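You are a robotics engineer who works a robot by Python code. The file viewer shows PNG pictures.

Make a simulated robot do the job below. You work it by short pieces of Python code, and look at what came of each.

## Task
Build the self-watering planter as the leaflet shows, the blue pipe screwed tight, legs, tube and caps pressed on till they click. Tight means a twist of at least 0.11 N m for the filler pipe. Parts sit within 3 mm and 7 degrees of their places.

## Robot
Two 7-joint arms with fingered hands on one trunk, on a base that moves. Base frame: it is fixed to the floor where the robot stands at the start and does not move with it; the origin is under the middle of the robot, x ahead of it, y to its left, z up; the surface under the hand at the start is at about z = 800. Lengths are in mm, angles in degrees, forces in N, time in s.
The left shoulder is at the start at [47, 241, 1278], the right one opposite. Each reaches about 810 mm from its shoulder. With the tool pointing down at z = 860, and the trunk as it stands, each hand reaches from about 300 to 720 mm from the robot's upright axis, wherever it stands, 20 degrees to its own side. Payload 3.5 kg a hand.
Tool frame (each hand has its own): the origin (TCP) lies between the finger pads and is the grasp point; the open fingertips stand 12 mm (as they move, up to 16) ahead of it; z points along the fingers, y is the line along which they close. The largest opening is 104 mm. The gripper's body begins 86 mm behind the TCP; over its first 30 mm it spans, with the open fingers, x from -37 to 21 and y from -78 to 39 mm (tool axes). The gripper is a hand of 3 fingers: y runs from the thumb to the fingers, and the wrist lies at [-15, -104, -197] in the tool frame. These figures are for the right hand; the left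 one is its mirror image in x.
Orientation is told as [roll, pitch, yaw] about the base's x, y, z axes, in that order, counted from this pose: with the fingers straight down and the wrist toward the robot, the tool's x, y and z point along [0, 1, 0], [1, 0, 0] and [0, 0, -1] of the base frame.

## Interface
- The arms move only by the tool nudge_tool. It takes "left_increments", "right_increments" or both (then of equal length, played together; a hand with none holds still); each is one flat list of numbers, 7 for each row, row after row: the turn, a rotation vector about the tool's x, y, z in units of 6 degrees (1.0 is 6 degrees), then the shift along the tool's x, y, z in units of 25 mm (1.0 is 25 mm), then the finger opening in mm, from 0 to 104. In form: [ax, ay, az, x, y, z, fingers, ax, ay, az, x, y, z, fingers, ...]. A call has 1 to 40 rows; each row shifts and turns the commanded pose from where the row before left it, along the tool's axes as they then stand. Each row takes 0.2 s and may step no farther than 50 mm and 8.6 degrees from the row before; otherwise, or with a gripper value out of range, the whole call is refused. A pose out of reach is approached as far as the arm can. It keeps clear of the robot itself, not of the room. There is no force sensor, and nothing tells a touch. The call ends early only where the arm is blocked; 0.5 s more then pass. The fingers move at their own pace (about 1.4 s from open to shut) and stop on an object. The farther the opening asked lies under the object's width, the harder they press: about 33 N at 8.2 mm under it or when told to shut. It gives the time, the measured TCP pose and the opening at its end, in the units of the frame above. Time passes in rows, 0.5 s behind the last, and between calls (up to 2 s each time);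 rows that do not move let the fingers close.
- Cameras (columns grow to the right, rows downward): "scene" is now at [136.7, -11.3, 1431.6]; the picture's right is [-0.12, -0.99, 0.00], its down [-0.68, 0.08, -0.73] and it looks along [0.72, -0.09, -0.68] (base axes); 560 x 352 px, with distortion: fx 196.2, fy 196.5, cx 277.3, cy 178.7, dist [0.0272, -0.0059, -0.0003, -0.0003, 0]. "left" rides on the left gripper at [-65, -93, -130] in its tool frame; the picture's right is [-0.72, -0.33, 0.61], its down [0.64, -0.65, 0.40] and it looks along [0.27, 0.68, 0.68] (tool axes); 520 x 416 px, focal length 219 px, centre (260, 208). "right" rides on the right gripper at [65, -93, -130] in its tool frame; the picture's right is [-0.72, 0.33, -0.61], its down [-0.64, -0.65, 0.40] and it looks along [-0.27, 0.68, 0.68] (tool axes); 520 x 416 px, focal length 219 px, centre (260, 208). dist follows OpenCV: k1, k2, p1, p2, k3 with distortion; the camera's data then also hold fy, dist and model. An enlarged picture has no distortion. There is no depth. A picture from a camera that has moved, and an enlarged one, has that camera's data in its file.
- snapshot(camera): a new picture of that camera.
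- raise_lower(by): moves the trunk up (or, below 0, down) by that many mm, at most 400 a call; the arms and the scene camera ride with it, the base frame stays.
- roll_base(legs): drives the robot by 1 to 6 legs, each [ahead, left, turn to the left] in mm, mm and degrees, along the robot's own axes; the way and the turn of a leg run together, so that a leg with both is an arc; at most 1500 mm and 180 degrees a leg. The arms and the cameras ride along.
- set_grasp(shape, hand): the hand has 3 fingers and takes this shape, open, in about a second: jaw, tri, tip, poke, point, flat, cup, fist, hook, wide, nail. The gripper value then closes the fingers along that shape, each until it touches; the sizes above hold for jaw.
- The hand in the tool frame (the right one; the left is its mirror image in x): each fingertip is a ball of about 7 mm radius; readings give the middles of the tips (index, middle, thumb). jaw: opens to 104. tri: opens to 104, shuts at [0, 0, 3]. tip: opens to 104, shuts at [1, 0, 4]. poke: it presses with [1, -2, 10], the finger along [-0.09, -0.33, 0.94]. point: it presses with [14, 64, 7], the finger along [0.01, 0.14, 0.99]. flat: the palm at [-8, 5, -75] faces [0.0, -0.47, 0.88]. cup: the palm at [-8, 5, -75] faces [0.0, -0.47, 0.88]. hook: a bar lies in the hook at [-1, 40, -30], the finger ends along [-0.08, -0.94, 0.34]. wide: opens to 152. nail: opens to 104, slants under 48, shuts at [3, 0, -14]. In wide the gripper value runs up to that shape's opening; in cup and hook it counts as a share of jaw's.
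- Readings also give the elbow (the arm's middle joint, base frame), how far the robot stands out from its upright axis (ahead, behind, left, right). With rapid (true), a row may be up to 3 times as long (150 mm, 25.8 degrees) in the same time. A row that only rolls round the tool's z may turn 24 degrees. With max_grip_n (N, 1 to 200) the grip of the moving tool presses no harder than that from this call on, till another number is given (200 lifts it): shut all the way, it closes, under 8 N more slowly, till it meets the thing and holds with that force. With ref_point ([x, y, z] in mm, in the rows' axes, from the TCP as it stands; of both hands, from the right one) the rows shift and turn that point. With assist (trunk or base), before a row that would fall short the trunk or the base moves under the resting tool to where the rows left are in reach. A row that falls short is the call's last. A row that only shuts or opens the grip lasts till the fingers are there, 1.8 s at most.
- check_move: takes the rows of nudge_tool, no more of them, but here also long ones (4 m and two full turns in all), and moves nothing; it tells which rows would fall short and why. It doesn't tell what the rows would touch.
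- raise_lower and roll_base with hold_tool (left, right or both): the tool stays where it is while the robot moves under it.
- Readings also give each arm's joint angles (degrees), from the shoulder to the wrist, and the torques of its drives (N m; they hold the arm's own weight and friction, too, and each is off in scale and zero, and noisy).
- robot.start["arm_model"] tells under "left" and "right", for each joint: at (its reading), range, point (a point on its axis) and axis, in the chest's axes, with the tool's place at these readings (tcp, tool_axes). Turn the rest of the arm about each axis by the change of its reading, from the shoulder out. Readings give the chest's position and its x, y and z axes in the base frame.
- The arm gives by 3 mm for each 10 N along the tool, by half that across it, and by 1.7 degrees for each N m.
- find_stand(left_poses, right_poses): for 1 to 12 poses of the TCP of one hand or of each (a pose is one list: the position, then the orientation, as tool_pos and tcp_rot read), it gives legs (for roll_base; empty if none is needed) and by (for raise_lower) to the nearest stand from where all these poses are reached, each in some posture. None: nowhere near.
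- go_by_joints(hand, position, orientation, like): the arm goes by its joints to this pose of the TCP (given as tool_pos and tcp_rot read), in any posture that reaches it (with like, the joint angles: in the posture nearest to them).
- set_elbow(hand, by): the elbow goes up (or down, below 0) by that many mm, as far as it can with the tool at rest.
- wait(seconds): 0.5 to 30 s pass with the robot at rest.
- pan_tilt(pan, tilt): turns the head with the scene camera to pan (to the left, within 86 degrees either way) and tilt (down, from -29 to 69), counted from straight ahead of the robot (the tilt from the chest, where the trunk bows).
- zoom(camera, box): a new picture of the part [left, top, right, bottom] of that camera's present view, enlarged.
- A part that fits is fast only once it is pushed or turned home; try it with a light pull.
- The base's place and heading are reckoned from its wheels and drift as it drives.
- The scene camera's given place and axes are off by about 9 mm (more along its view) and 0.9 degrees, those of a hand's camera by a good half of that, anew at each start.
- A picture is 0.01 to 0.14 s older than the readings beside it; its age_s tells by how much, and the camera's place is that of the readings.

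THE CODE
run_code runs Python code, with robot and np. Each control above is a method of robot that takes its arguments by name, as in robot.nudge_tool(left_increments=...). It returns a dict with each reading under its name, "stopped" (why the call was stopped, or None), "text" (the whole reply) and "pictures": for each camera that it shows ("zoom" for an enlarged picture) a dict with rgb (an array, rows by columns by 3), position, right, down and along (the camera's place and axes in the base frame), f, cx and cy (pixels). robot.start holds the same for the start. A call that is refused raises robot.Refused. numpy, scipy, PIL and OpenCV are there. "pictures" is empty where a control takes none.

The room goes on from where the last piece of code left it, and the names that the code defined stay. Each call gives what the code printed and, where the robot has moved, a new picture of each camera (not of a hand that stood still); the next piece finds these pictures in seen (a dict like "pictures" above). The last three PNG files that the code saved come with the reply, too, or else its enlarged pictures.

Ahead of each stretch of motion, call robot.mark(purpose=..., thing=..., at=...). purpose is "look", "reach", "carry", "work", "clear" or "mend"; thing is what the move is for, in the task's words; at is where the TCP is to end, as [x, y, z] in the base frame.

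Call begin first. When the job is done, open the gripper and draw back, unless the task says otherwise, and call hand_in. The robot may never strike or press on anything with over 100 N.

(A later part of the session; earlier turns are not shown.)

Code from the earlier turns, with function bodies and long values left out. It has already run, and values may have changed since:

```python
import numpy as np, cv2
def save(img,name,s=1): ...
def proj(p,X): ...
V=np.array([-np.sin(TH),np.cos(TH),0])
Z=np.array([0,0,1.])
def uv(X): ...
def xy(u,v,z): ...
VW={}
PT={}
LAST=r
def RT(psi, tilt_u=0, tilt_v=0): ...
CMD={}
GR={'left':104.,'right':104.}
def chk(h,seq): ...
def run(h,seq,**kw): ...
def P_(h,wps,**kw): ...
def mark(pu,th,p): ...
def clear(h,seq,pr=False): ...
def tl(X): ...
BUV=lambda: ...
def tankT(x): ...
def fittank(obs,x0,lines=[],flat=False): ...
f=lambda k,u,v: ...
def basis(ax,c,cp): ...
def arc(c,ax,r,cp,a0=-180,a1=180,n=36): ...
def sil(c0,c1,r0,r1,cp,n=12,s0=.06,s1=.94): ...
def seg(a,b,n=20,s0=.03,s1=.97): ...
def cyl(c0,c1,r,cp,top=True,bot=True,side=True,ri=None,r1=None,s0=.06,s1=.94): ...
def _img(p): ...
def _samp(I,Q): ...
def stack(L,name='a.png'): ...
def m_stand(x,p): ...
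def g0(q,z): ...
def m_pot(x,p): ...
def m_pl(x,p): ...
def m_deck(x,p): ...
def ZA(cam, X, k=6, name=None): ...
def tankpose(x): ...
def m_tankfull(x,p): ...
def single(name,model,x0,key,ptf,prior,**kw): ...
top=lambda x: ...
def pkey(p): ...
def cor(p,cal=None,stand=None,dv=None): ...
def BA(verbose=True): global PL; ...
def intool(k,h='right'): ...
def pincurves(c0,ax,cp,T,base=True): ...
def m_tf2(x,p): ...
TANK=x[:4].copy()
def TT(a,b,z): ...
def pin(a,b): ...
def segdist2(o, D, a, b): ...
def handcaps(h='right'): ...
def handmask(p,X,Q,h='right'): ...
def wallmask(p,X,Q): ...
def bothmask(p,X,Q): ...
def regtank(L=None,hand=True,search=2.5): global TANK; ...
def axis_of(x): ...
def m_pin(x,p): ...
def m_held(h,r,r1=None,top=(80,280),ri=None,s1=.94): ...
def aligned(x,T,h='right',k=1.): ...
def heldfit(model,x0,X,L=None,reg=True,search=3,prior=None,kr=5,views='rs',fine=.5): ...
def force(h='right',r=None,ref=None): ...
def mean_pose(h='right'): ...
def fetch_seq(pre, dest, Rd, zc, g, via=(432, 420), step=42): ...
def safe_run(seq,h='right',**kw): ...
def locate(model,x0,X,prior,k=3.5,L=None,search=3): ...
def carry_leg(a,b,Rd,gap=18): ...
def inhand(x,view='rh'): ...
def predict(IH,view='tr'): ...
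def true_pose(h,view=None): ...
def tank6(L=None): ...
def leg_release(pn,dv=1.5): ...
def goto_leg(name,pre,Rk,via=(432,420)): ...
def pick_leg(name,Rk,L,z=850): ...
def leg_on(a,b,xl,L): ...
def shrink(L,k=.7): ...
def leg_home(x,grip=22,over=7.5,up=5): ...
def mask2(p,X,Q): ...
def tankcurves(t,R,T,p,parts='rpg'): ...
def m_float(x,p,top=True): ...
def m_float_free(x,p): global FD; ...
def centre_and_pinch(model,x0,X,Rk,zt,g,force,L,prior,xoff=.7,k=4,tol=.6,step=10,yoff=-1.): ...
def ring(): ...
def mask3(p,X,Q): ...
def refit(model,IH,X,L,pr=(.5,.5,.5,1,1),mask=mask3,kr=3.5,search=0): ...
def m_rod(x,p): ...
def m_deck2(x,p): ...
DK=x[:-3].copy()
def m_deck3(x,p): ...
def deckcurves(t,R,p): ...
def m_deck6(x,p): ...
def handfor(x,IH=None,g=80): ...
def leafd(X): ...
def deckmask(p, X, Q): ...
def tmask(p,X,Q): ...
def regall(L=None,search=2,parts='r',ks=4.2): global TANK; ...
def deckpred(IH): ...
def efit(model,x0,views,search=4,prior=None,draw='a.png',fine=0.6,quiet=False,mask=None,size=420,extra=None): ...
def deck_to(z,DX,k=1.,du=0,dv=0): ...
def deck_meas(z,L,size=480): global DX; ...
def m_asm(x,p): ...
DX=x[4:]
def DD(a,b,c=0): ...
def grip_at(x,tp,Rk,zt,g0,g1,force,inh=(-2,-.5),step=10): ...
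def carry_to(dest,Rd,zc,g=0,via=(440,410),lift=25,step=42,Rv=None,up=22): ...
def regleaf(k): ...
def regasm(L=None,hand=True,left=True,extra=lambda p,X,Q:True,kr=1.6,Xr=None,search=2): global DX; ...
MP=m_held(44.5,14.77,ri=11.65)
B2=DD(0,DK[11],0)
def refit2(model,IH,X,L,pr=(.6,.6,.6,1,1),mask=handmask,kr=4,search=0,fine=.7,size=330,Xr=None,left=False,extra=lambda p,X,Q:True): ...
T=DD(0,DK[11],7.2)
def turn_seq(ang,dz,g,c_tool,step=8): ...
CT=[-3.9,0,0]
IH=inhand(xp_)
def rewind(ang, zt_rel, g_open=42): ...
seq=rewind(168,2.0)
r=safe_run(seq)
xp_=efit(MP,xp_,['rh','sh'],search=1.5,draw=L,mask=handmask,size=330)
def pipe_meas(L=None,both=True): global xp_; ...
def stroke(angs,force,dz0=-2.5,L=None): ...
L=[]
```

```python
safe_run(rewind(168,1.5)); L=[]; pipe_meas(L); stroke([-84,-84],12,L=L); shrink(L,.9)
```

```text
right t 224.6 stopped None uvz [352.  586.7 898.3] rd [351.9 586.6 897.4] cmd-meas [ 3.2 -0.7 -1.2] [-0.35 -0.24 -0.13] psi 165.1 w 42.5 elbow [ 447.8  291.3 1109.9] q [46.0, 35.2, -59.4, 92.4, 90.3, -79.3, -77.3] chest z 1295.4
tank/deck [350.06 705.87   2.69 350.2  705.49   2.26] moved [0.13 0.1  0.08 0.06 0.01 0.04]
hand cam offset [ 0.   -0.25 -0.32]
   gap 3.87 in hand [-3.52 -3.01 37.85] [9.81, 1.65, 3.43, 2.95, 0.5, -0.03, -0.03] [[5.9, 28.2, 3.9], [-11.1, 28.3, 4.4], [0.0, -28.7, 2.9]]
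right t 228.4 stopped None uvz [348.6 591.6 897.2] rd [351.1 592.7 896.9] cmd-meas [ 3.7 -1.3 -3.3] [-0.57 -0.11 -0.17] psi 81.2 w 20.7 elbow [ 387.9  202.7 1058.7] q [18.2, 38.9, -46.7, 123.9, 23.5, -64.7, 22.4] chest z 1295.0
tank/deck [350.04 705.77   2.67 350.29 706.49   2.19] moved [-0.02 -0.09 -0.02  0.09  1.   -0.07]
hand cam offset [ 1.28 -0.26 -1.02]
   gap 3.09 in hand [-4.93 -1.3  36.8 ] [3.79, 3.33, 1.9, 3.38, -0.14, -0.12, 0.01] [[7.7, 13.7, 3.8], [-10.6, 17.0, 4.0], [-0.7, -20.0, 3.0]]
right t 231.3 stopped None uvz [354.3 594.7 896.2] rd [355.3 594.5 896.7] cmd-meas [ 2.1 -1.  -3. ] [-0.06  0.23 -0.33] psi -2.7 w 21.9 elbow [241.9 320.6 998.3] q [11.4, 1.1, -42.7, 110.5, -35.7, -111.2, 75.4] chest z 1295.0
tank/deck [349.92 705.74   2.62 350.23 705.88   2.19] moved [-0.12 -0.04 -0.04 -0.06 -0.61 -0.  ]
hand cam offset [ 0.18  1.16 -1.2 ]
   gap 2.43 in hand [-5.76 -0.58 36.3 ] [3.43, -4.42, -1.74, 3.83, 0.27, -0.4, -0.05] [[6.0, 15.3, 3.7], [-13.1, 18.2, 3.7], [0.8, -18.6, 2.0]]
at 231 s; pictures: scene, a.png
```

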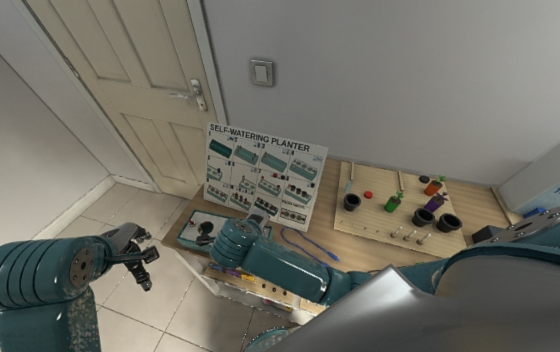

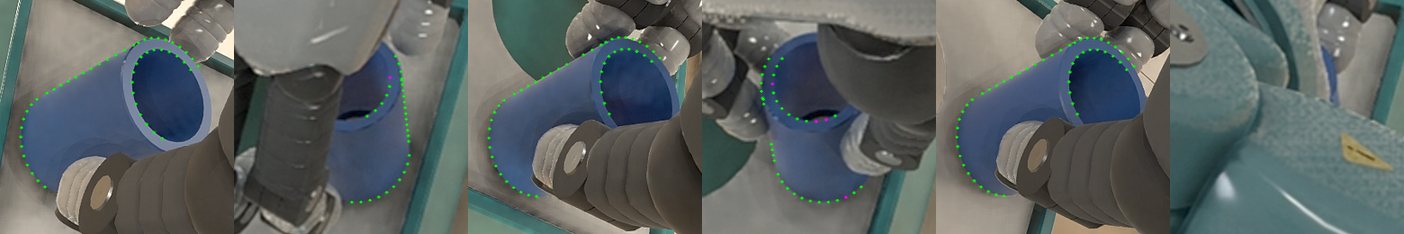

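```python
def recentre(target=(-2.8,-1.,38.5)):
    ih=inhand(xp_)[0]; p,R=CMD['right']; return R@(ih-np.array(target))
def stroke(angs,force,dz0=-2.5,L=None,shift=np.zeros(3)):
    p,R=CMD['right']; yaw0=TANK[3]; p2=p+shift
    for i,a in enumerate(angs):
        pre=[]
        if i==0: pre=[(p2,R,40),(p2,R,12),(p2+dz0*Z,R,12)]; CMD['right']=(p2+dz0*Z,R)
        t=turn_seq(a,a/360*3,12,CT)
        if i==0: CMD['right']=(p,R)
        safe_run(pre+t,max_grip_n=force); pipe_meas(L); assert abs(TANK[3]-yaw0)<1.0
safe_run(rewind(168,2.0)); L=[]; pipe_meas(L); sh_=recentre(); print(uv(sh_)); CT=[-3.2,-.5,0]; stroke([-84,-84],12,dz0=-2,L=L,shift=sh_); shrink(L,.9)
```

```text
right t 237.3 stopped None uvz [351.7 587.8 895. ] rd [353.6 587.4 895.9] cmd-meas [ 3.5 -1.9  0.2] [-0.39 -0.32 -0.56] psi 165.6 w 42.9 elbow [ 447.2  292.1 1111.7] q [46.8, 35.1, -60.9, 91.4, 91.0, -78.5, -78.2] chest z 1295.2
tank/deck [350.   705.84   2.67 349.93 705.61   2.35] moved [ 0.08  0.1   0.05 -0.3  -0.26  0.16]
hand cam offset [ 0.72 -0.07 -0.46]
   gap 2.32 in hand [-2.23 -2.87 35.91] [9.73, 1.97, 3.47, 2.89, 0.59, -0.07, -0.01] [[6.1, 28.0, 4.0], [-12.0, 28.4, 3.7], [0.0, -29.4, 3.2]]
[ 1.7 -1.1  2.5]
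right t 241.0 stopped None uvz [351.2 591.  896.6] rd [352.6 590.6 896.4] cmd-meas [ 3.9 -2.1 -1.6] [-0.17 -0.35 -0.04] psi 81.0 w 22.7 elbow [ 396.6  205.2 1065.5] q [20.2, 40.3, -48.5, 123.8, 24.3, -64.3, 24.0] chest z 1294.5
tank/deck [350.03 705.74   2.65 350.82 705.76   2.59] moved [ 0.03 -0.1  -0.02  0.9   0.15  0.25]
hand cam offset [ 1.05 -0.8  -0.94]
   gap 1.66 in hand [-3.92 -0.64 37.78] [5.04, 3.19, 1.88, 3.98, -0.17, 0.24, 0.03] [[6.7, 16.0, 4.1], [-11.1, 17.2, 4.5], [-0.2, -20.6, 1.4]]
right t 243.7 stopped None uvz [354.9 590.8 895.5] rd [355.4 592.1 894.7] cmd-meas [ 4.   0.3 -1.2] [-0.07  0.22 -0.06] psi -2.9 w 22.5 elbow [247.3 319.5 996.9] q [12.2, 2.7, -43.8, 111.0, -33.8, -112.3, 77.0] chest z 1295.3
tank/deck [349.84 705.68   2.58 350.21 705.15   2.57] moved [-0.19 -0.07 -0.07 -0.61 -0.61 -0.02]
hand cam offset [ 0.18  1.92 -1.26]
   gap 0.83 in hand [-3.3  -0.6  37.21] [3.44, -2.4, -0.39, 3.37, -0.08, -0.27, -0.02] [[7.9, 16.7, 3.5], [-11.1, 17.2, 4.5], [-0.2, -20.6, 1.4]]
at 244 s; pictures: scene, right, a.png
```

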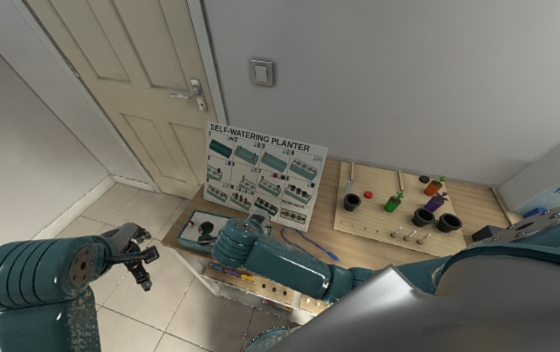

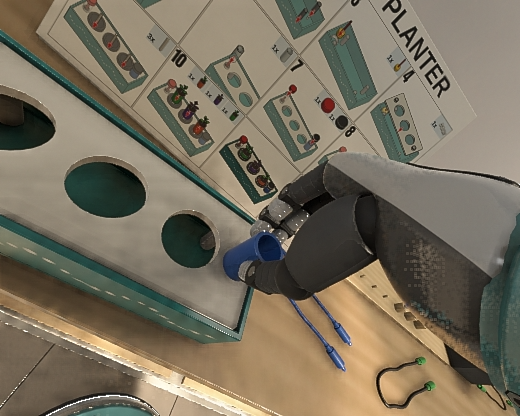

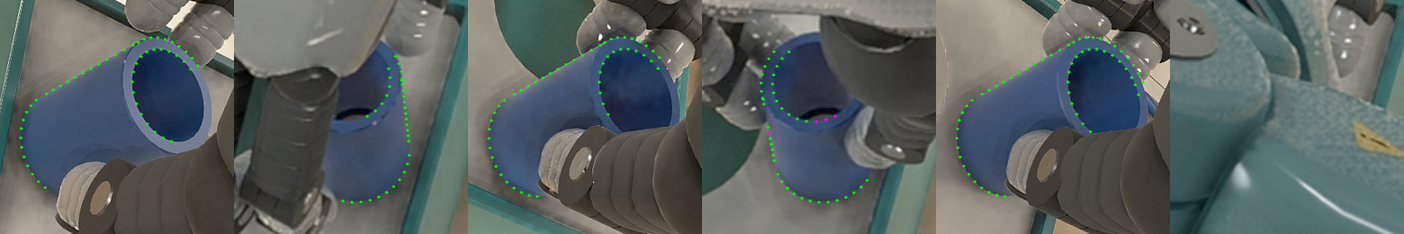

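```python
safe_run(rewind(160,1.2)); L=[]; pipe_meas(L); sh_=recentre(); print(uv(sh_)); stroke([-45,-25,-20],14,dz0=-1.8,L=L,shift=sh_); shrink(L[-2:],.9)
```

```text
right t 249.4 stopped None uvz [353.3 586.  895.1] rd [353.  585.5 895.6] cmd-meas [ 3.2 -0.9  0.4] [-0.14 -0.43 -0.4 ] psi 157.4 w 41.1 elbow [ 452.1  278.3 1118.6] q [46.1, 38.4, -61.9, 95.0, 90.5, -72.3, -71.0] chest z 1295.2
tank/deck [350.   705.86   2.67 350.27 705.18   2.63] moved [0.16 0.19 0.09 0.06 0.03 0.05]
hand cam offset [ 0.35 -0.5  -0.87]
   gap 1.38 in hand [-4.11 -1.51 36.58] [8.81, 2.78, 3.88, 3.38, 0.42, 0.19, 0.03] [[6.3, 28.3, 3.8], [-11.3, 28.5, 4.1], [0.0, -29.1, 3.4]]
[1.  1.  1.9]
right t 252.4 stopped None uvz [351.9 588.2 894.8] rd [353.4 588.4 895.2] cmd-meas [ 4.2 -0.1  0.5] [ 0.05 -0.2  -0.35] psi 112.3 w 22.9 elbow [ 441.2  216.5 1107.8] q [34.6, 47.0, -58.4, 114.6, 58.6, -52.3, -14.1] chest z 1293.8
tank/deck [349.94 705.83   2.65 351.24 707.12   2.63] moved [-0.06 -0.03 -0.03  0.97  1.94  0.  ]
hand cam offset [ 0.71 -1.04  0.57]
   gap 1.38 in hand [-5.05  1.36 37.77] [7.18, 4.59, 4.47, 3.29, -0.19, 0.68, 0.03] [[6.6, 16.8, 2.9], [-12.1, 18.8, 3.4], [-2.9, -18.2, 1.6]]
right t 253.7 stopped None uvz [352.2 589.7 896.1] rd [353.6 590.1 894.3] cmd-meas [ 3.9 -0.2 -1. ] [-0.18 -0.06 -0.68] psi 87.7 w 22.8 elbow [ 410.4  204.1 1075.9] q [24.2, 43.5, -52.1, 122.3, 30.6, -59.5, 18.8] chest z 1293.9
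tank/deck [349.97 705.88   2.65 351.43 707.29   2.65] moved [ 0.03  0.05 -0.    0.19  0.17  0.02]
hand cam offset [ 0.25 -1.22 -1.18]
   gap 0.15 in hand [-4.21  2.03 38.6 ] [6.41, 4.88, 4.41, 3.23, -0.7, 0.51, 0.16] [[7.1, 15.6, 3.2], [-10.7, 18.5, 3.7], [-2.9, -18.2, 1.6]]
right t 255.0 stopped None uvz [351.6 592.2 895.1] rd [352.7 592.6 896.4] cmd-meas [ 4.9 -1.6 -0.3] [-0.08 -0.3  -0.12] psi 67.1 w 18.1 elbow [ 376.1  212.2 1045.9] q [17.7, 35.9, -48.6, 125.4, 11.7, -72.4, 37.9] chest z 1293.5
tank/deck [352.58 704.     3.53 355.49 704.22   3.8 ] moved [ 2.6  -1.88  0.89  4.05 -3.06  1.15]
hand cam offset [ 1.31  0.21 -1.36]
   gap 0.23 in hand [-11.14  -0.57  37.29] [4.12, 4.59, 2.4, 3.53, -0.8, -0.63, -0.12] [[5.0, 9.9, 1.7], [-12.2, 19.0, 4.1], [5.8, -8.0, 1.1]]
at 255 s; pictures: scene, right, a.png
```

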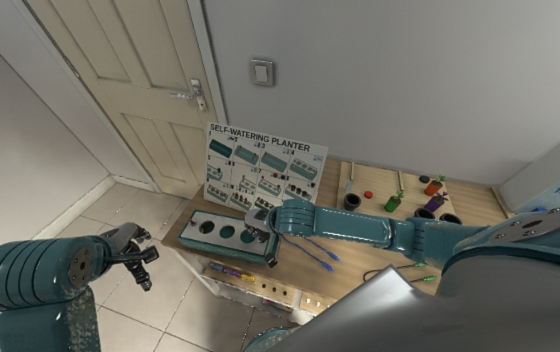

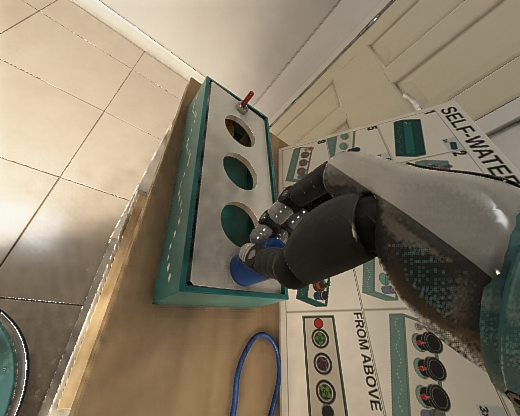

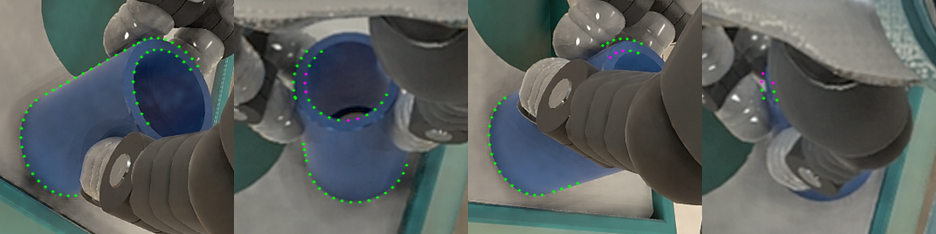

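```python
p,R=CMD['right']; mark('mend','blue pipe',p); r=run('right',[(p,R,48)]); print(r['right_fingertips'],r['right_joint torques'])
L=[]; regasm(Xr=B2+30*V,search=5,hand=False); regasm(L,Xr=B2+30*V,search=3); B2=DD(0,DK[11],0); T=DD(0,DK[11],7.2); pipe_meas(); print(uv(B2)); shrink(L,.9)
```

```text
right t 256.2 stopped None uvz [353.6 590.8 894.8] rd [354.  591.2 894.8] cmd-meas [ 2.9 -0.3  0.1] [ 0.17 -0.26 -0.39] psi 67.4 w 48.7 elbow [ 377.8  211.9 1047.3] q [17.6, 36.1, -48.7, 125.3, 11.9, -72.4, 37.7] chest z 1294.1
[[6.3, 30.7, 4.4], [-10.0, 32.3, 3.7], [0.5, -33.3, 3.6]] [5.47, 2.2, 2.17, 4.77, -0.29, 0.49, -0.03]
tank/deck [352.99 703.86   3.75 354.08 703.5    3.81] moved [ 0.41 -0.14  0.21 -1.41 -0.72  0.01]
tank/deck [353.   703.83   3.74 354.11 703.48   3.79] moved [ 0.01 -0.03 -0.01  0.03 -0.02 -0.01]
hand cam offset [ 0.  -0.6 -0.6]
tank/deck [353.01 703.83   3.74 354.11 703.48   3.8 ] moved [0. 0. 0. 0. 0. 0.]
hand cam offset [-0.04 -0.53 -0.64]
   gap 1.08 in hand [-8.59 -0.09 36.87] [5.47, 2.2, 2.17, 4.77, -0.29, 0.49, -0.03] [[6.3, 30.7, 4.4], [-10.0, 32.3, 3.7], [0.5, -33.3, 3.6]]
[361.8 587.7 856.2]
at 256 s; pictures: scene, right, a.png
```

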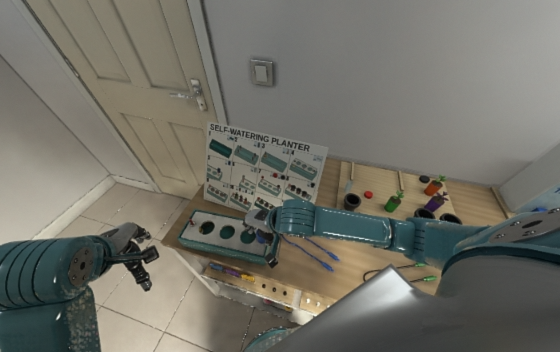

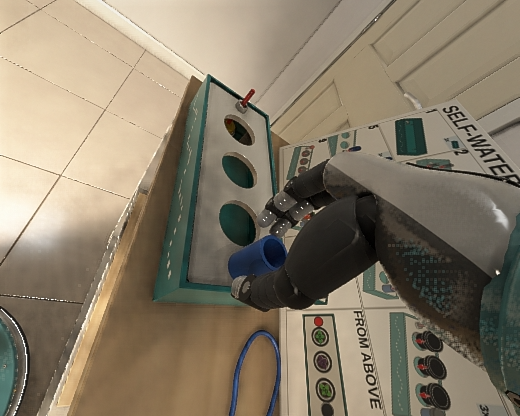

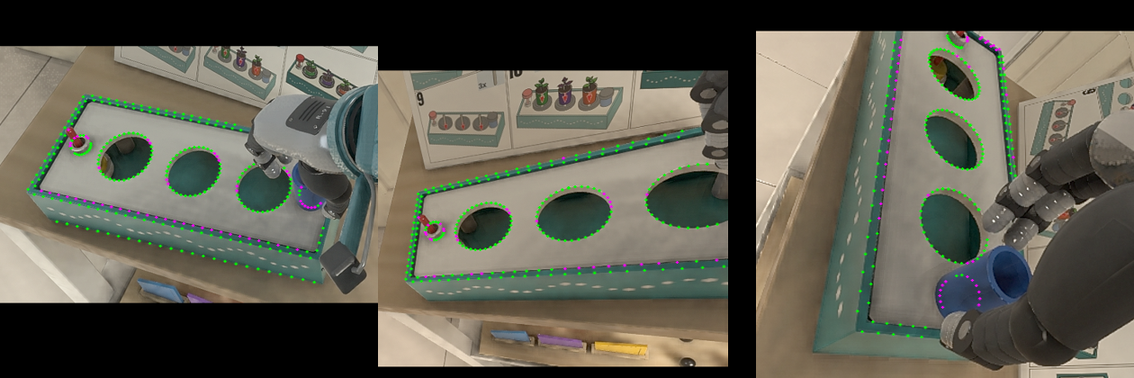

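```python
sh_=recentre((-2.2,-1,36.5)); print(uv(sh_)); CT=[-2.2,-1,0]; p,R=CMD['right']; p=p+sh_; mark('work','blue pipe',p)
run('right',[(p,R,44),(p,R,44)]); pipe_meas(); sh_=recentre((-2.2,-1,36.5)); print(uv(sh_)); p=p+sh_*[1,1,0]*.8
run('right',[(p,R,44),(p,R,8),(p-1.2*Z,R,8)],max_grip_n=28); pipe_meas(); y0=TANK[3]
for i in range(4):
    run('right',turn_seq(-6,0,8,CT)); pipe_meas()
    ih=inhand(xp_)[0]
    if abs(TANK[3]-y0)>.4 or abs(ih[0]+2.2)>2.5: break
```

```text
[ 6.2 -1.7 -0.3]
right t 257.0 stopped None uvz [358.5 589.7 893.4] rd [359.8 588.5 893.3] cmd-meas [ 4.2 -0.7  1.1] [ 0.14 -0.22 -0.41] psi 67.4 w 41.2 elbow [ 382.2  207.9 1050.3] q [17.7, 36.8, -48.2, 124.8, 12.8, -71.5, 37.3] chest z 1294.1
tank/deck [353.01 703.89   3.75 354.11 703.48   3.79] moved [ 0.    0.06  0.   -0.01 -0.   -0.01]
hand cam offset [ 0.51 -0.47 -0.13]
   gap 1.04 in hand [-3.07 -1.17 36.  ] [4.67, 3.2, 2.36, 4.72, -0.33, 0.36, 0.01] [[6.3, 27.6, 4.0], [-12.1, 28.9, 4.2], [-0.6, -27.8, 3.7]]
[ 0.7 -0.5  0.5]
right t 258.7 stopped None uvz [360.3 587.6 892.2] rd [360.6 589.5 892.4] cmd-meas [3.  0.9 1.2] [ 0.12 -0.3  -0.4 ] psi 67.4 w 21.8 elbow [ 380.4  208.4 1052. ] q [17.6, 37.0, -48.1, 124.6, 13.0, -71.0, 37.1] chest z 1294.2
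tank/deck [352.97 703.93   3.75 354.18 705.36   3.73] moved [-0.04  0.04  0.01  0.07  1.87 -0.06]
hand cam offset [-0.14  1.08 -0.14]
   gap 0.79 in hand [-1.14  0.66 35.07] [5.81, 3.46, 2.97, 3.7, -0.64, 0.17, -0.03] [[6.6, 17.7, 3.1], [-11.3, 16.8, 2.5], [0.3, -18.3, 2.1]]
right t 259.4 stopped None uvz [360.5 588.7 892.8] rd [359.8 589.2 893.3] cmd-meas [ 3.  -0.1  0.6] [-0.09 -0.35 -0.65] psi 61.6 w 19.6 elbow [ 368.3  211.2 1045.2] q [16.2, 34.6, -47.5, 125.1, 8.1, -75.0, 41.6] chest z 1294.1
tank/deck [352.97 703.85   3.77 354.27 705.32   3.73] moved [ 0.   -0.08  0.01  0.09 -0.04 -0.  ]
hand cam offset [-0.97  0.19 -0.56]
   gap -0.0 in hand [-1.77  0.85 36.04] [5.21, 3.06, 3.11, 4.52, -0.62, 0.17, 0.02] [[7.2, 16.1, 3.6], [-10.5, 16.2, 3.6], [-2.6, -18.0, 2.3]]
right t 260.1 stopped None uvz [359.  589.2 893.2] rd [360.8 589.5 892.9] cmd-meas [ 4.7 -0.3  0.1] [-0.3  -0.29 -0.61] psi 55.6 w 18.6 elbow [ 358.7  220.3 1028.9] q [14.8, 31.8, -47.0, 125.2, 3.2, -78.8, 45.9] chest z 1294.2
tank/deck [352.98 703.82   3.76 354.33 705.22   3.72] moved [ 0.01 -0.04 -0.    0.06 -0.1  -0.01]
hand cam offset [ 0.4   0.34 -0.89]
   gap 0.79 in hand [-2.22  0.33 35.34] [4.63, 3.47, 3.23, 3.05, -1.13, -0.26, 0.08] [[8.0, 16.3, 3.6], [-10.5, 16.2, 3.6], [-4.5, -18.2, 2.2]]
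right t 260.9 stopped None uvz [359.4 590.2 893.1] rd [360.9 589.7 892.9] cmd-meas [ 4.5 -1.3  0.2] [-0.04 -0.34 -1.24] psi 50.2 w 19.1 elbow [ 349.6  226.3 1027.4] q [14.7, 29.6, -47.7, 124.7, -0.6, -82.6, 50.0] chest z 1295.0
tank/deck [352.99 703.86   3.76 354.37 705.15   3.71] moved [ 0.01  0.04 -0.    0.05 -0.07 -0.  ]
hand cam offset [ 0.14 -0.51 -0.68]
   gap 1.19 in hand [-2.25  0.35 35.03] [5.68, 3.63, 3.32, 2.89, -1.2, -0.34, 0.08] [[8.0, 16.3, 3.6], [-10.4, 17.8, 4.7], [-4.1, -19.0, 2.2]]
right t 261.8 stopped None uvz [361.1 588.3 891.8] rd [362.6 588.5 893.5] cmd-meas [3.  0.7 1.6] [ 0.07 -0.11 -0.79] psi 43.8 w 18.9 elbow [ 341.1  233.8 1020. ] q [13.7, 26.8, -47.4, 124.2, -5.4, -86.9, 53.8] chest z 1295.8
tank/deck [353.03 703.92   3.77 354.16 705.32   3.68] moved [ 0.04  0.06  0.01 -0.22  0.17 -0.03]
hand cam offset [ 0.77 -0.47  0.89]
   gap 1.21 in hand [ 1.35  0.06 35.24] [5.89, 0.05, 1.66, 4.39, -0.56, 0.65, 0.31] [[8.3, 16.9, 3.8], [-9.4, 15.2, 2.9], [-2.5, -18.4, 1.7]]
at 262 s; pictures: scene, right, 975_zoom.png, 976_zoom.png, 977_zoom.png
```

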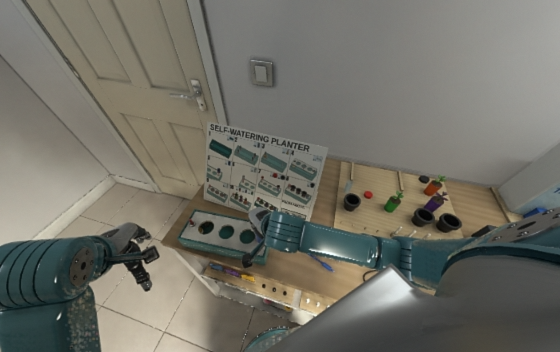

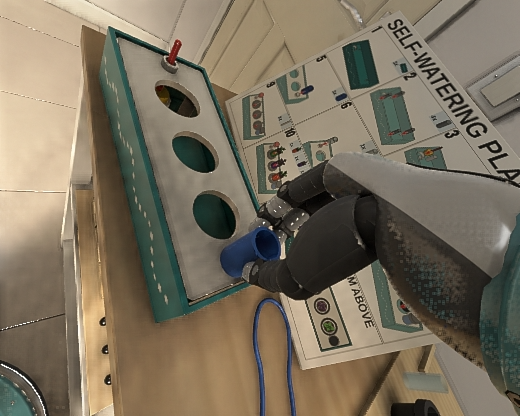

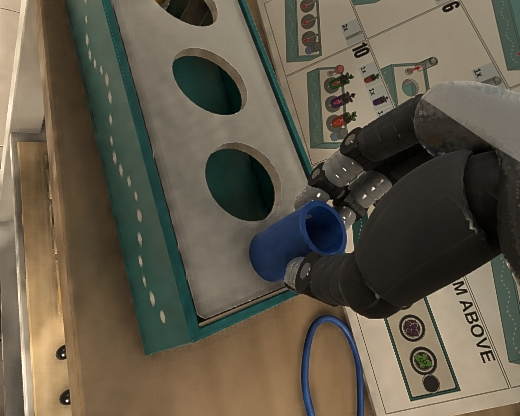

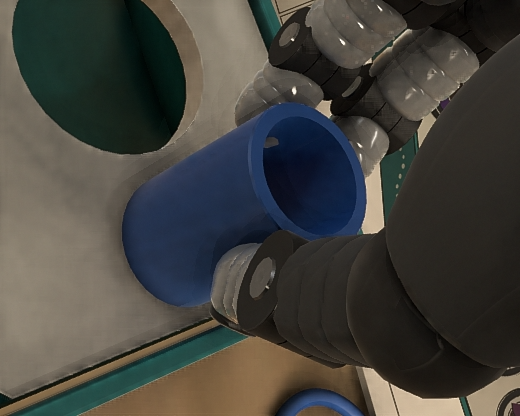

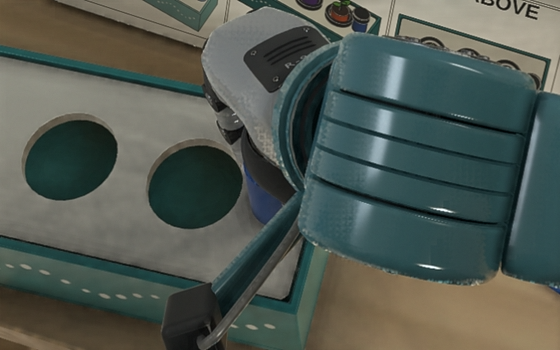

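```python
import inspect
print(CMD['right'][0], uv(CMD['right'][0]), GR)
print({k:np.round(v,1) for k,v in PT.items()})
print(DK, DX, TANK)
```

```text
[640.8308785  262.49076796 893.37867755] [364.2 589.  893.4] {'left': 104.0, 'right': 8}
{'leg1': array([624.4, -25.9, 851.2]), 'leg2': array([600.8, -58.1, 851.1]), 'leg3': array([577.2, -90.3, 851. ]), 'leg4': array([ 553.5, -122.6,  851.1]), 'wick1': array([ 523.9, -162.9,  869. ]), 'wick2': array([ 500.3, -195. ,  868.9]), 'pipe': array([ 550. , -200.6,  852.8]), 'red': array([ 694.8, -190.3,  820.4]), 'pot1': array([673.5, -91. , 855.8]), 'tFRt': array([814.4, -73.8, 860.9]), 'tBRt': array([ 895.6, -144.9,  860.8]), 'tFRb': array([814.3, -74. , 799.9]), 'tBRb': array([ 895.5, -145. ,  799.8]), 'boss1': array([ 843.7, -188.4,  834.8]), 'lbase': array([804. , -32.4, 800.9]), 'boardFL': array([614.3,   9.7, 807.8]), 'boardFR': array([ 369.4, -326.9,  807.8]), 'plugB1': array([513.1,  49.7, 804.8]), 'plugB2': array([492. ,  83.7, 804.8]), 'plugG1': array([ 417.9, -200.4,  804.8]), 'plugG2': array([ 378.5, -193.1,  804.8]), 'wick3': array([ 476.8, -226.9,  868.9]), 'floattop': array([ 687.4, -261.5,  891.7]), 'boss2': array([ 705.8, -373.6,  835.8]), 'tBLt': array([1078.4,   65.3,  860.8]), 'pinBL0': array([1039.4,   49.6,  813.3]), 'pot2': array([ 537.9, -284. ,  855.9])}
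[ 792.25775738  227.26320572  827.80090384   -0.22507783   48.99239753  133.86824351   25.11031619   69.96460143  115.62227411    8.53852553    7.12855281
 -115.99109348   10.91323588    7.20992772    7.52410991] [354.15529553 705.31968876 856.25         0.           0.           3.68341909] [353.02527117 703.91862138 800.           3.77376479]
at 262 s; pictures: none, as the robot has not moved
```

```python
p=robot.snapshot(camera='scene')['pictures']['scene']
save(p['rgb'],'a.png',2)
z=robot.zoom(camera='scene',box=[100,60,380,236])['pictures']['zoom']
save(z['rgb'],'b.png',2)
print(z['rgb'].shape)
```

```text
(350, 560, 3)
at 262 s; pictures: a.png, b.png
```

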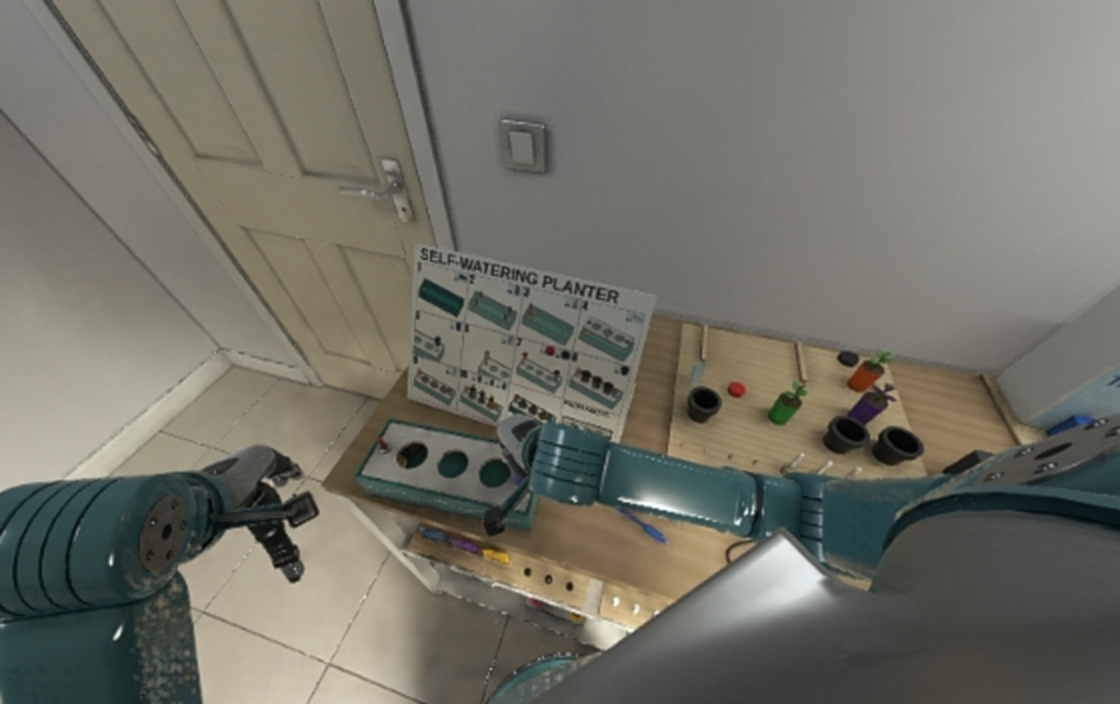

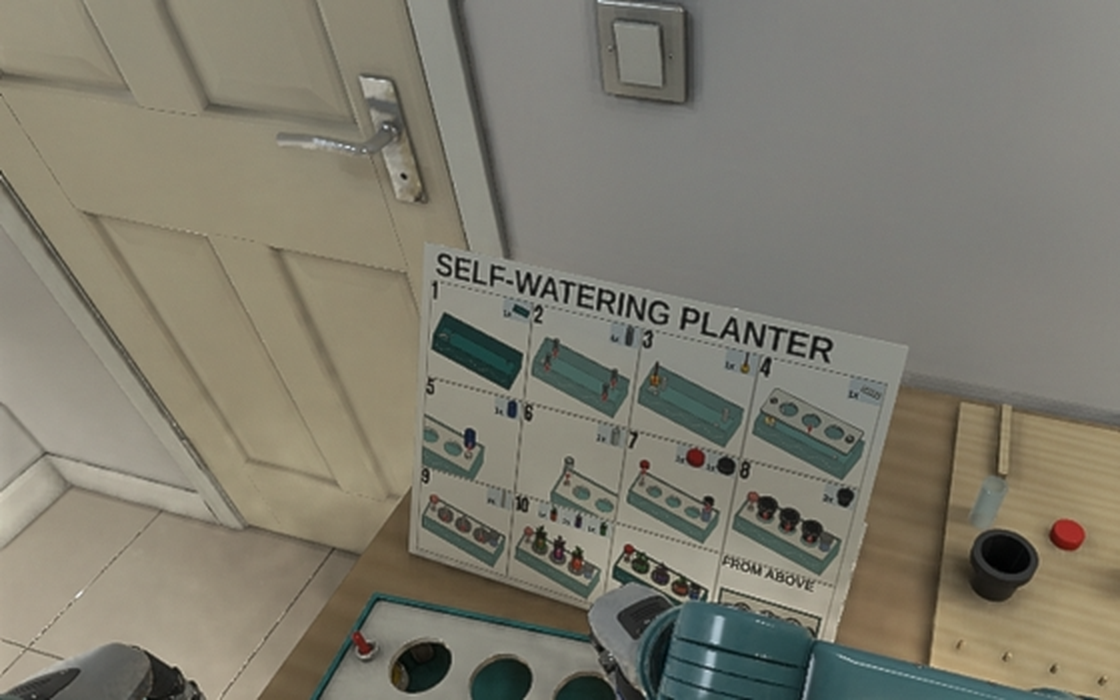

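```python
z=robot.zoom(camera='scene',box=[225,155,318,213])['pictures']['zoom']
save(z['rgb'],'a.png',2)
z=robot.zoom(camera='scene',box=[325,160,418,218])['pictures']['zoom']
save(z['rgb'],'b.png',2)
z=robot.snapshot(camera='right')['pictures']['right']
save(z['rgb'],'c.png',2)
```

```text
at 262 s; pictures: a.png, b.png, c.png
```

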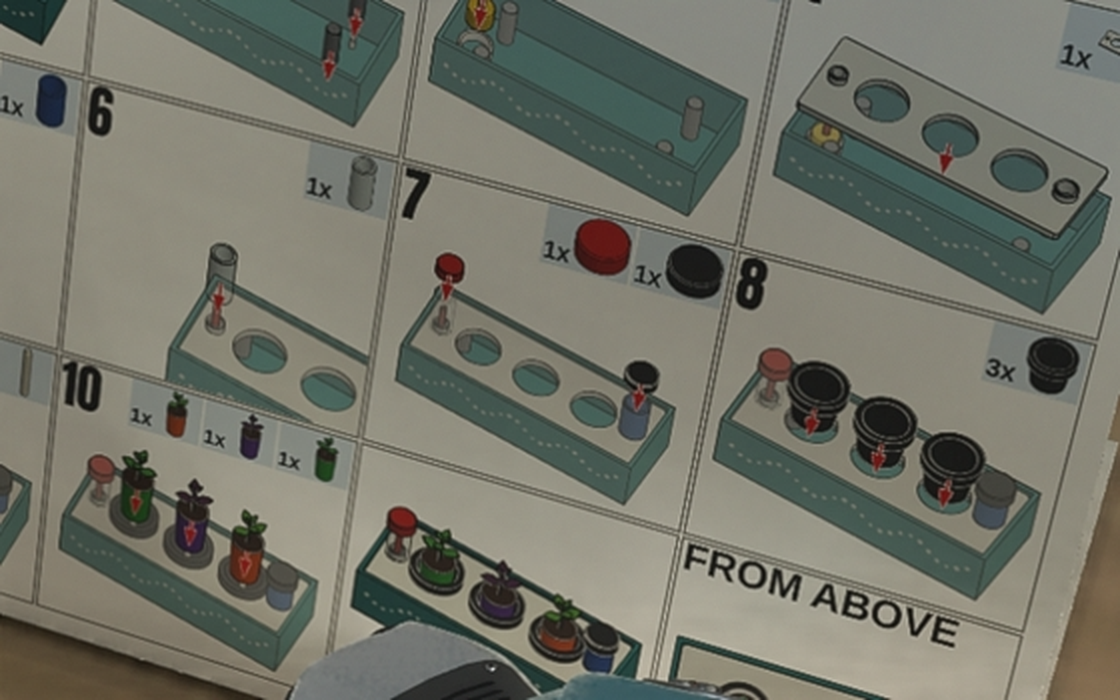

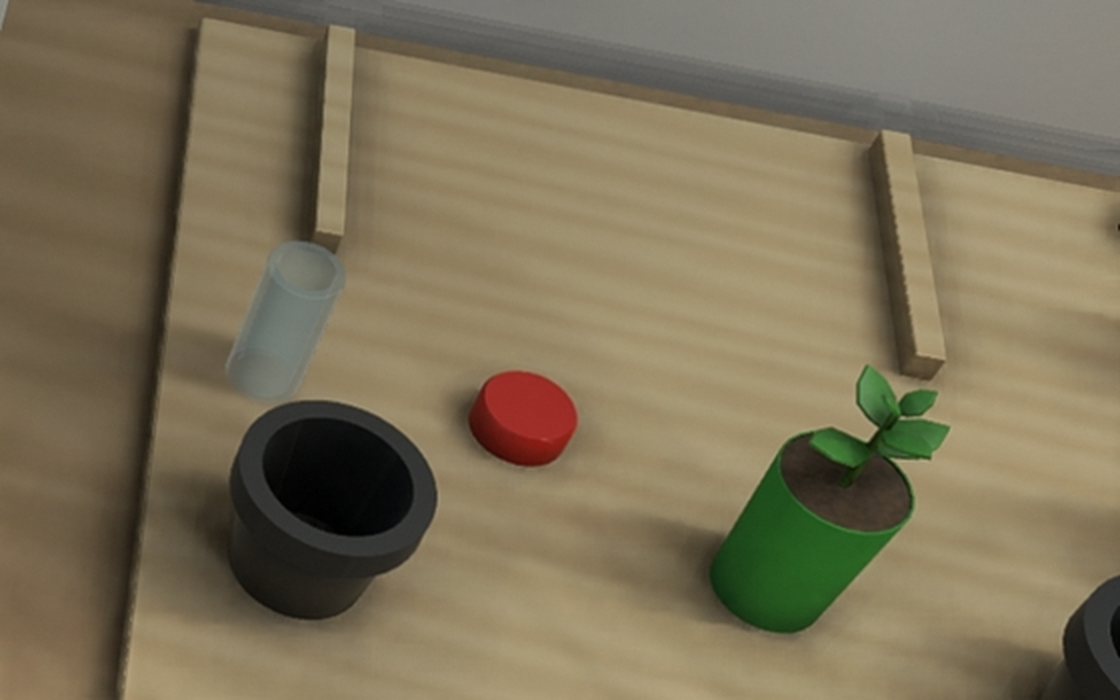

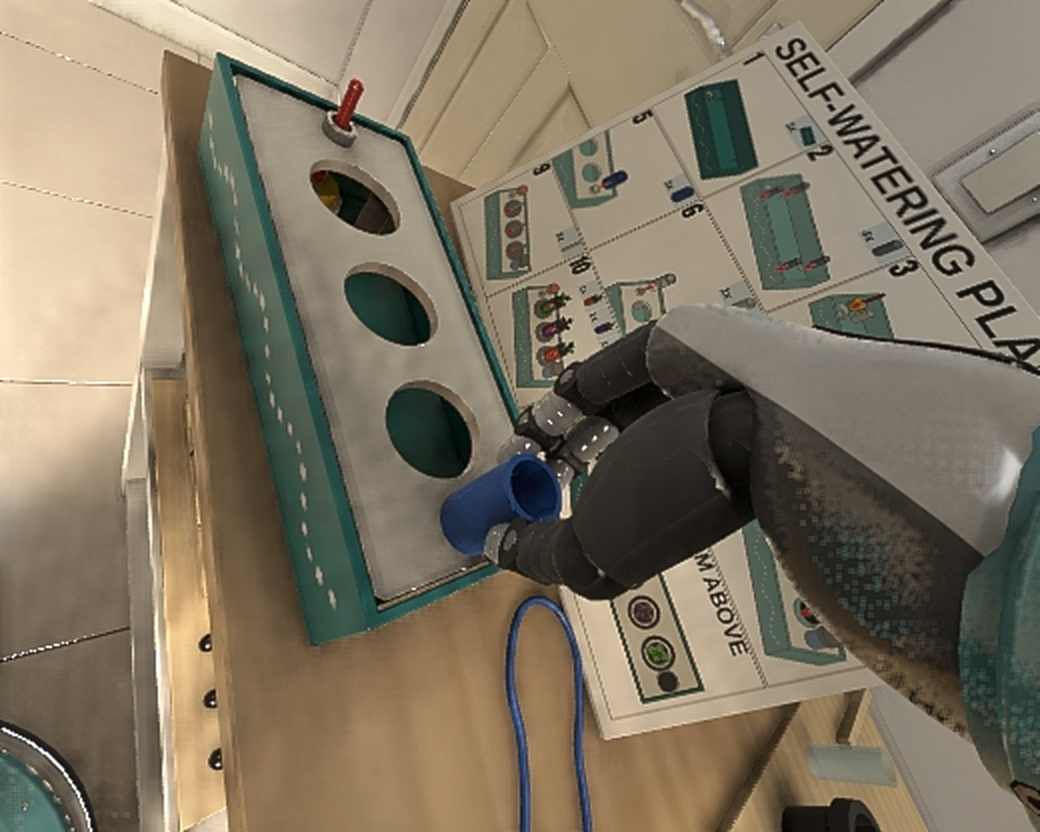

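```python
L=[]
ZA('scene',xy(673.5,336,835),6,'sT')
for k in ['s5b','s0','l0','r0','r14']:
    p=cor(VW[k]); print(k,p['rgb'].shape,round(p['f']),uv(p['position']),proj(p,xy(673.5,336,835)).round())
xT=efit(m_stand,[673.5,336,808,861,12.25,9],['sT','s5b','s0'],search=2,prior=[3,3,.01,3,1,1],draw=L)
ZA('right',xy(673.5,336,835),6,'rT')
xT2=efit(m_stand,xT,['sT','rT'],search=2,prior=[3,3,.01,3,1,1],draw=L)
stack(L)
```

```text
s5b (666, 1031, 3) 1186 [ 120.1  468.9 1422.8] [224. 230.]
s0 (931, 1421, 3) 985 [ 113.1   68.6 1430.3] [855. 406.]
l0 (995, 1441, 3) 766 [ 200.   226.3 1144. ] [822. 255.]
r0 (1340, 1222, 3) 766 [ 347.4   58.5 1130.5] [796. 451.]
r14 (979, 1126, 3) 569 [ 597.8  161.  1015.9] [449. 247.]
[673.6  336.45 808.   862.64  12.26   8.66] ['66/104 0.20', '63/104 0.23', '54/104 0.25']
[673.55 336.39 808.   863.02  12.17   8.88] ['65/104 0.24', '92/104 0.22']
at 262 s; pictures: a.png
```

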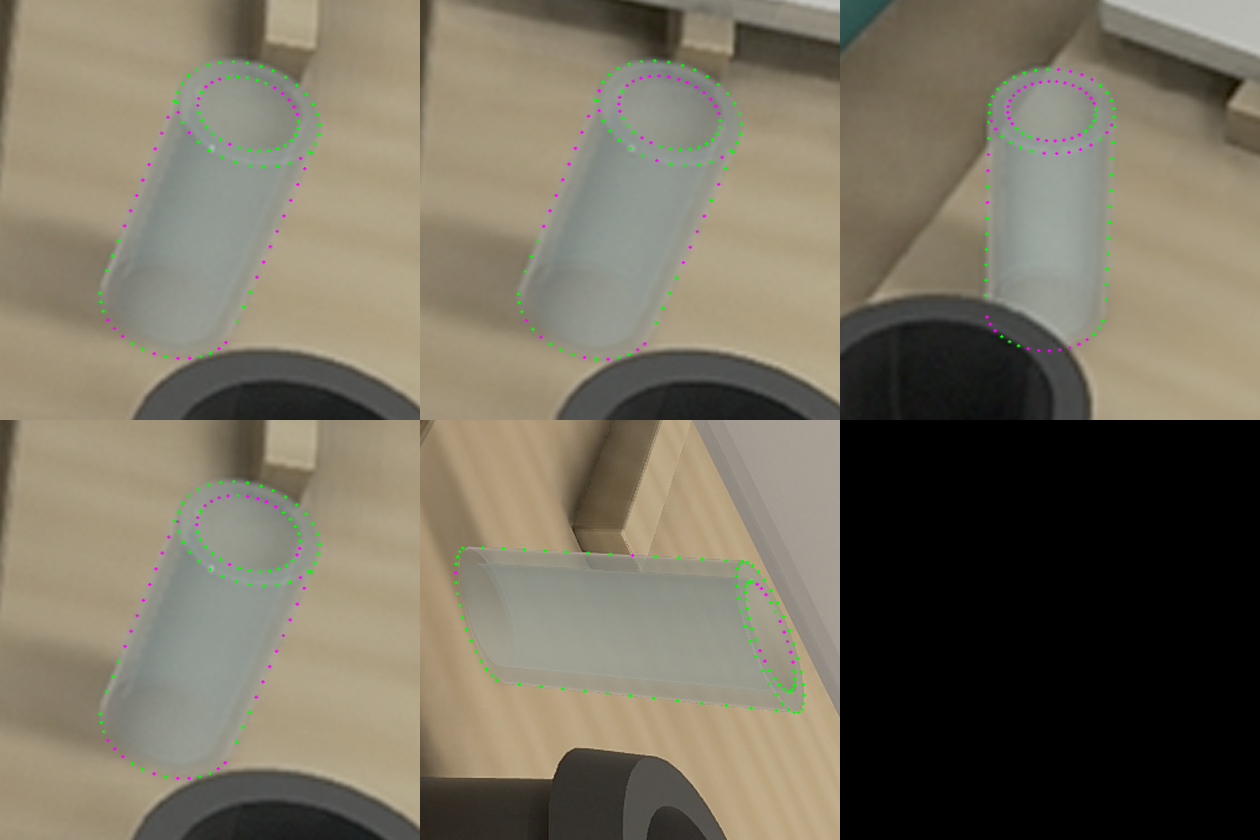

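```python
xT=xT2.copy(); p,R=CMD['right']; Rk=RT(90)
dest=xy(xT[0],xT[1],884)-Rk@[-2.5,-.5,0]
w=[(p+22*Z,R,46),(xy(372,560,930),RT(48),46),(xy(440,365,935),RT(72),46),(xy(660,336,915),Rk,46),(dest,Rk,46)]
GR_=GR['right']; GR['right']=46
seq=[(p,R,46)]+P_('right',w,blend=[6,25,80,22],step=42); GR['right']=GR_
clear('right',seq,pr=True); chk('right',seq)
```

```text
[364.2 589.  893.4] [107, 148, 131, 289, 280]
[364.2 589.  909. ] [114, 155, 139, 297, 288]
[369.9 568.  925.5] [118, 156, 142, 297, 284]
[381.9 531.6 930.7] [110, 145, 135, 285, 268]
[394.7 494.8 931.7] [100, 131, 125, 270, 256]
[407.6 458.  932.6] [89, 121, 116, 260, 251]
[421.6 421.7 933.4] [78, 123, 106, 257, 251]
[443.8 389.9 933.1] [69, 128, 91, 252, 249]
[475.2 367.3 931.4] [65, 132, 74, 242, 241]
[512.1 355.6 928.4] [65, 134, 59, 227, 228]
[550.5 350.4 925. ] [76, 140, 53, 212, 217]
[589.  345.4 921.5] [97, 154, 65, 203, 214]
[627.5 340.3 918. ] [124, 175, 89, 202, 220]
[657.4 336.7 910.6] [149, 196, 113, 206, 230]
[667.8 336.6 893.2] [165, 208, 128, 208, 231]
[671.  336.9 884. ] [171, 213, 134, 208, 231]
min leaflet dist finger,thumb,knuckle,cam,wrist [ 65 121  53 202 214]
16 rows: every row is in reach
at 262 s; pictures: scene
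```

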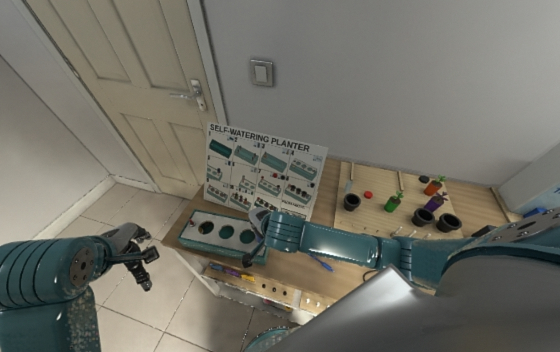

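```python
mark('clear','blue pipe',seq[2][0]); run('right',seq[:1])
mark('reach','clear tube',dest); run('right',seq[1:])
L=[]
regasm(L,hand=False)
c=uv(DD(0,DK[11],0)); T_=DD(0,DK[11],0)
vs=[ZA('scene',T_+22*Z,6,'sh'),ZA('left',T_+22*Z,6,'lh')]
xp2=efit(MP,[c[0],c[1],856.5,0,0],vs,search=1.2,draw=L,size=400,prior=[.3,.3,3,.3,.3])
x,tp=locate(m_stand,xT,xy(xT[0],xT[1],840),[3,3,.01,1,.2,.2],L=L); print(uv(tp))
stack(L)
```

```text
right t 263.3 stopped None uvz [360.3 589.4 892.4] rd [362.1 589.1 891.5] cmd-meas [ 3.8 -0.3  1. ] [-0.15 -0.16 -0.44] psi 43.4 w 46.0 elbow [ 335.7  235.5 1026. ] q [13.7, 26.5, -47.4, 124.1, -5.8, -87.0, 54.1] chest z 1295.8
right t 267.3 stopped None uvz [668.2 339.4 881.9] rd [669.3 338.8 882.2] cmd-meas [ 2.8 -2.5  2.1] [-0.06 -0.06 -0.39] psi 90.4 w 46.1 elbow [ 435.2  133.2 1140.7] q [16.7, 59.7, -12.3, 63.2, 98.7, -65.0, -74.3] chest z 1293.7
tank/deck [353.01 703.87   3.79 354.12 705.29   3.71] moved [-0.01 -0.05  0.02 -0.03 -0.03  0.02]
[361.82 589.83 856.54   0.03   0.01] ['86/90 0.18', '0/0 9.00']
[675.28 336.82 808.   862.69  12.29   9.04] ['64/71 0.13']
[669.7 338.6 882.7]
at 267 s; pictures: scene, right, a.png
```

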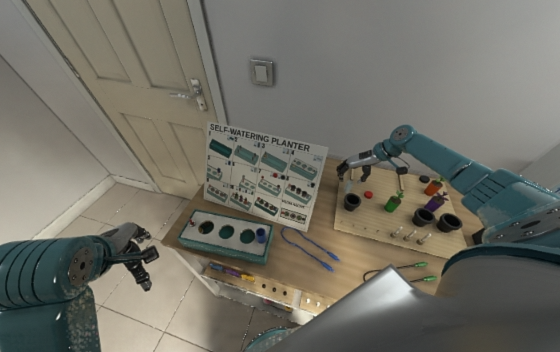

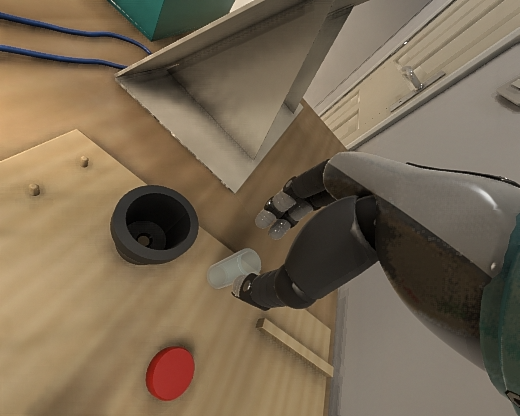

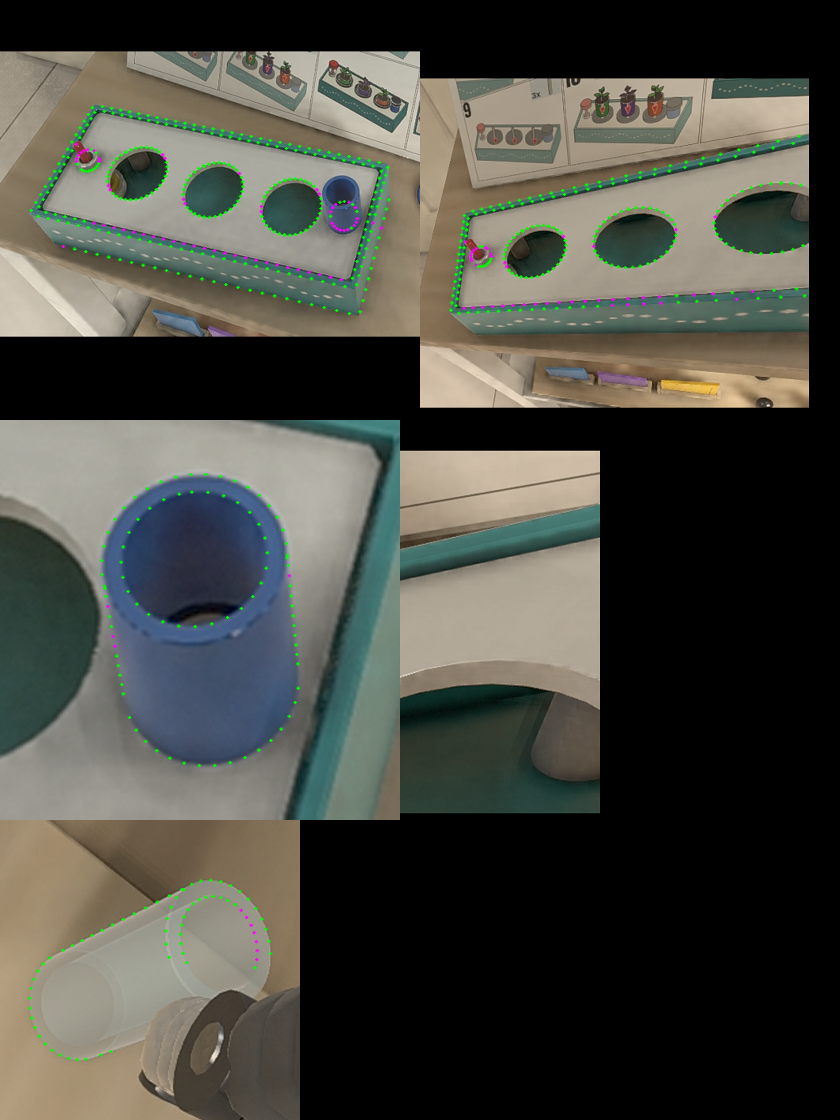

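```python
mark('reach','clear tube',xy(x[0],x[1],854))
grip_at(x,tp,Rk,855.5,46,5,24,inh=(-2.2,0))
L=[]; MT=m_held(55,12.25,ri=8.9)
xh,tp2=locate(MT,[x[0],x[1],808,0,0],xy(x[0],x[1],835),[2,2,.01,3,3],L=L,search=2); print(uv(tp2), Rk.T@(xy(*xh[:3])-tp2))
stack(L)
```

```text
right t 270.3 stopped None uvz [672.  337.5 854.5] rd [673.7 337.8 853.4] cmd-meas [ 1.9 -1.7  1. ] [-0.07  0.04 -0.2 ] psi 90.2 w 14.4 elbow [ 434.7  149.1 1130.5] q [19.8, 55.7, -13.7, 55.9, 97.2, -64.9, -79.5] chest z 1293.7
[[6.9, 12.0, 4.3], [-11.5, 14.1, 3.8], [-0.5, -17.0, 1.6]]
[676.68 336.63 808.     0.25   2.21] ['50/52 0.11']
[673.2 337.3 854.3] [-3.47479347 -0.64158139 46.32780637]
at 270 s; pictures: scene, right, a.png
```

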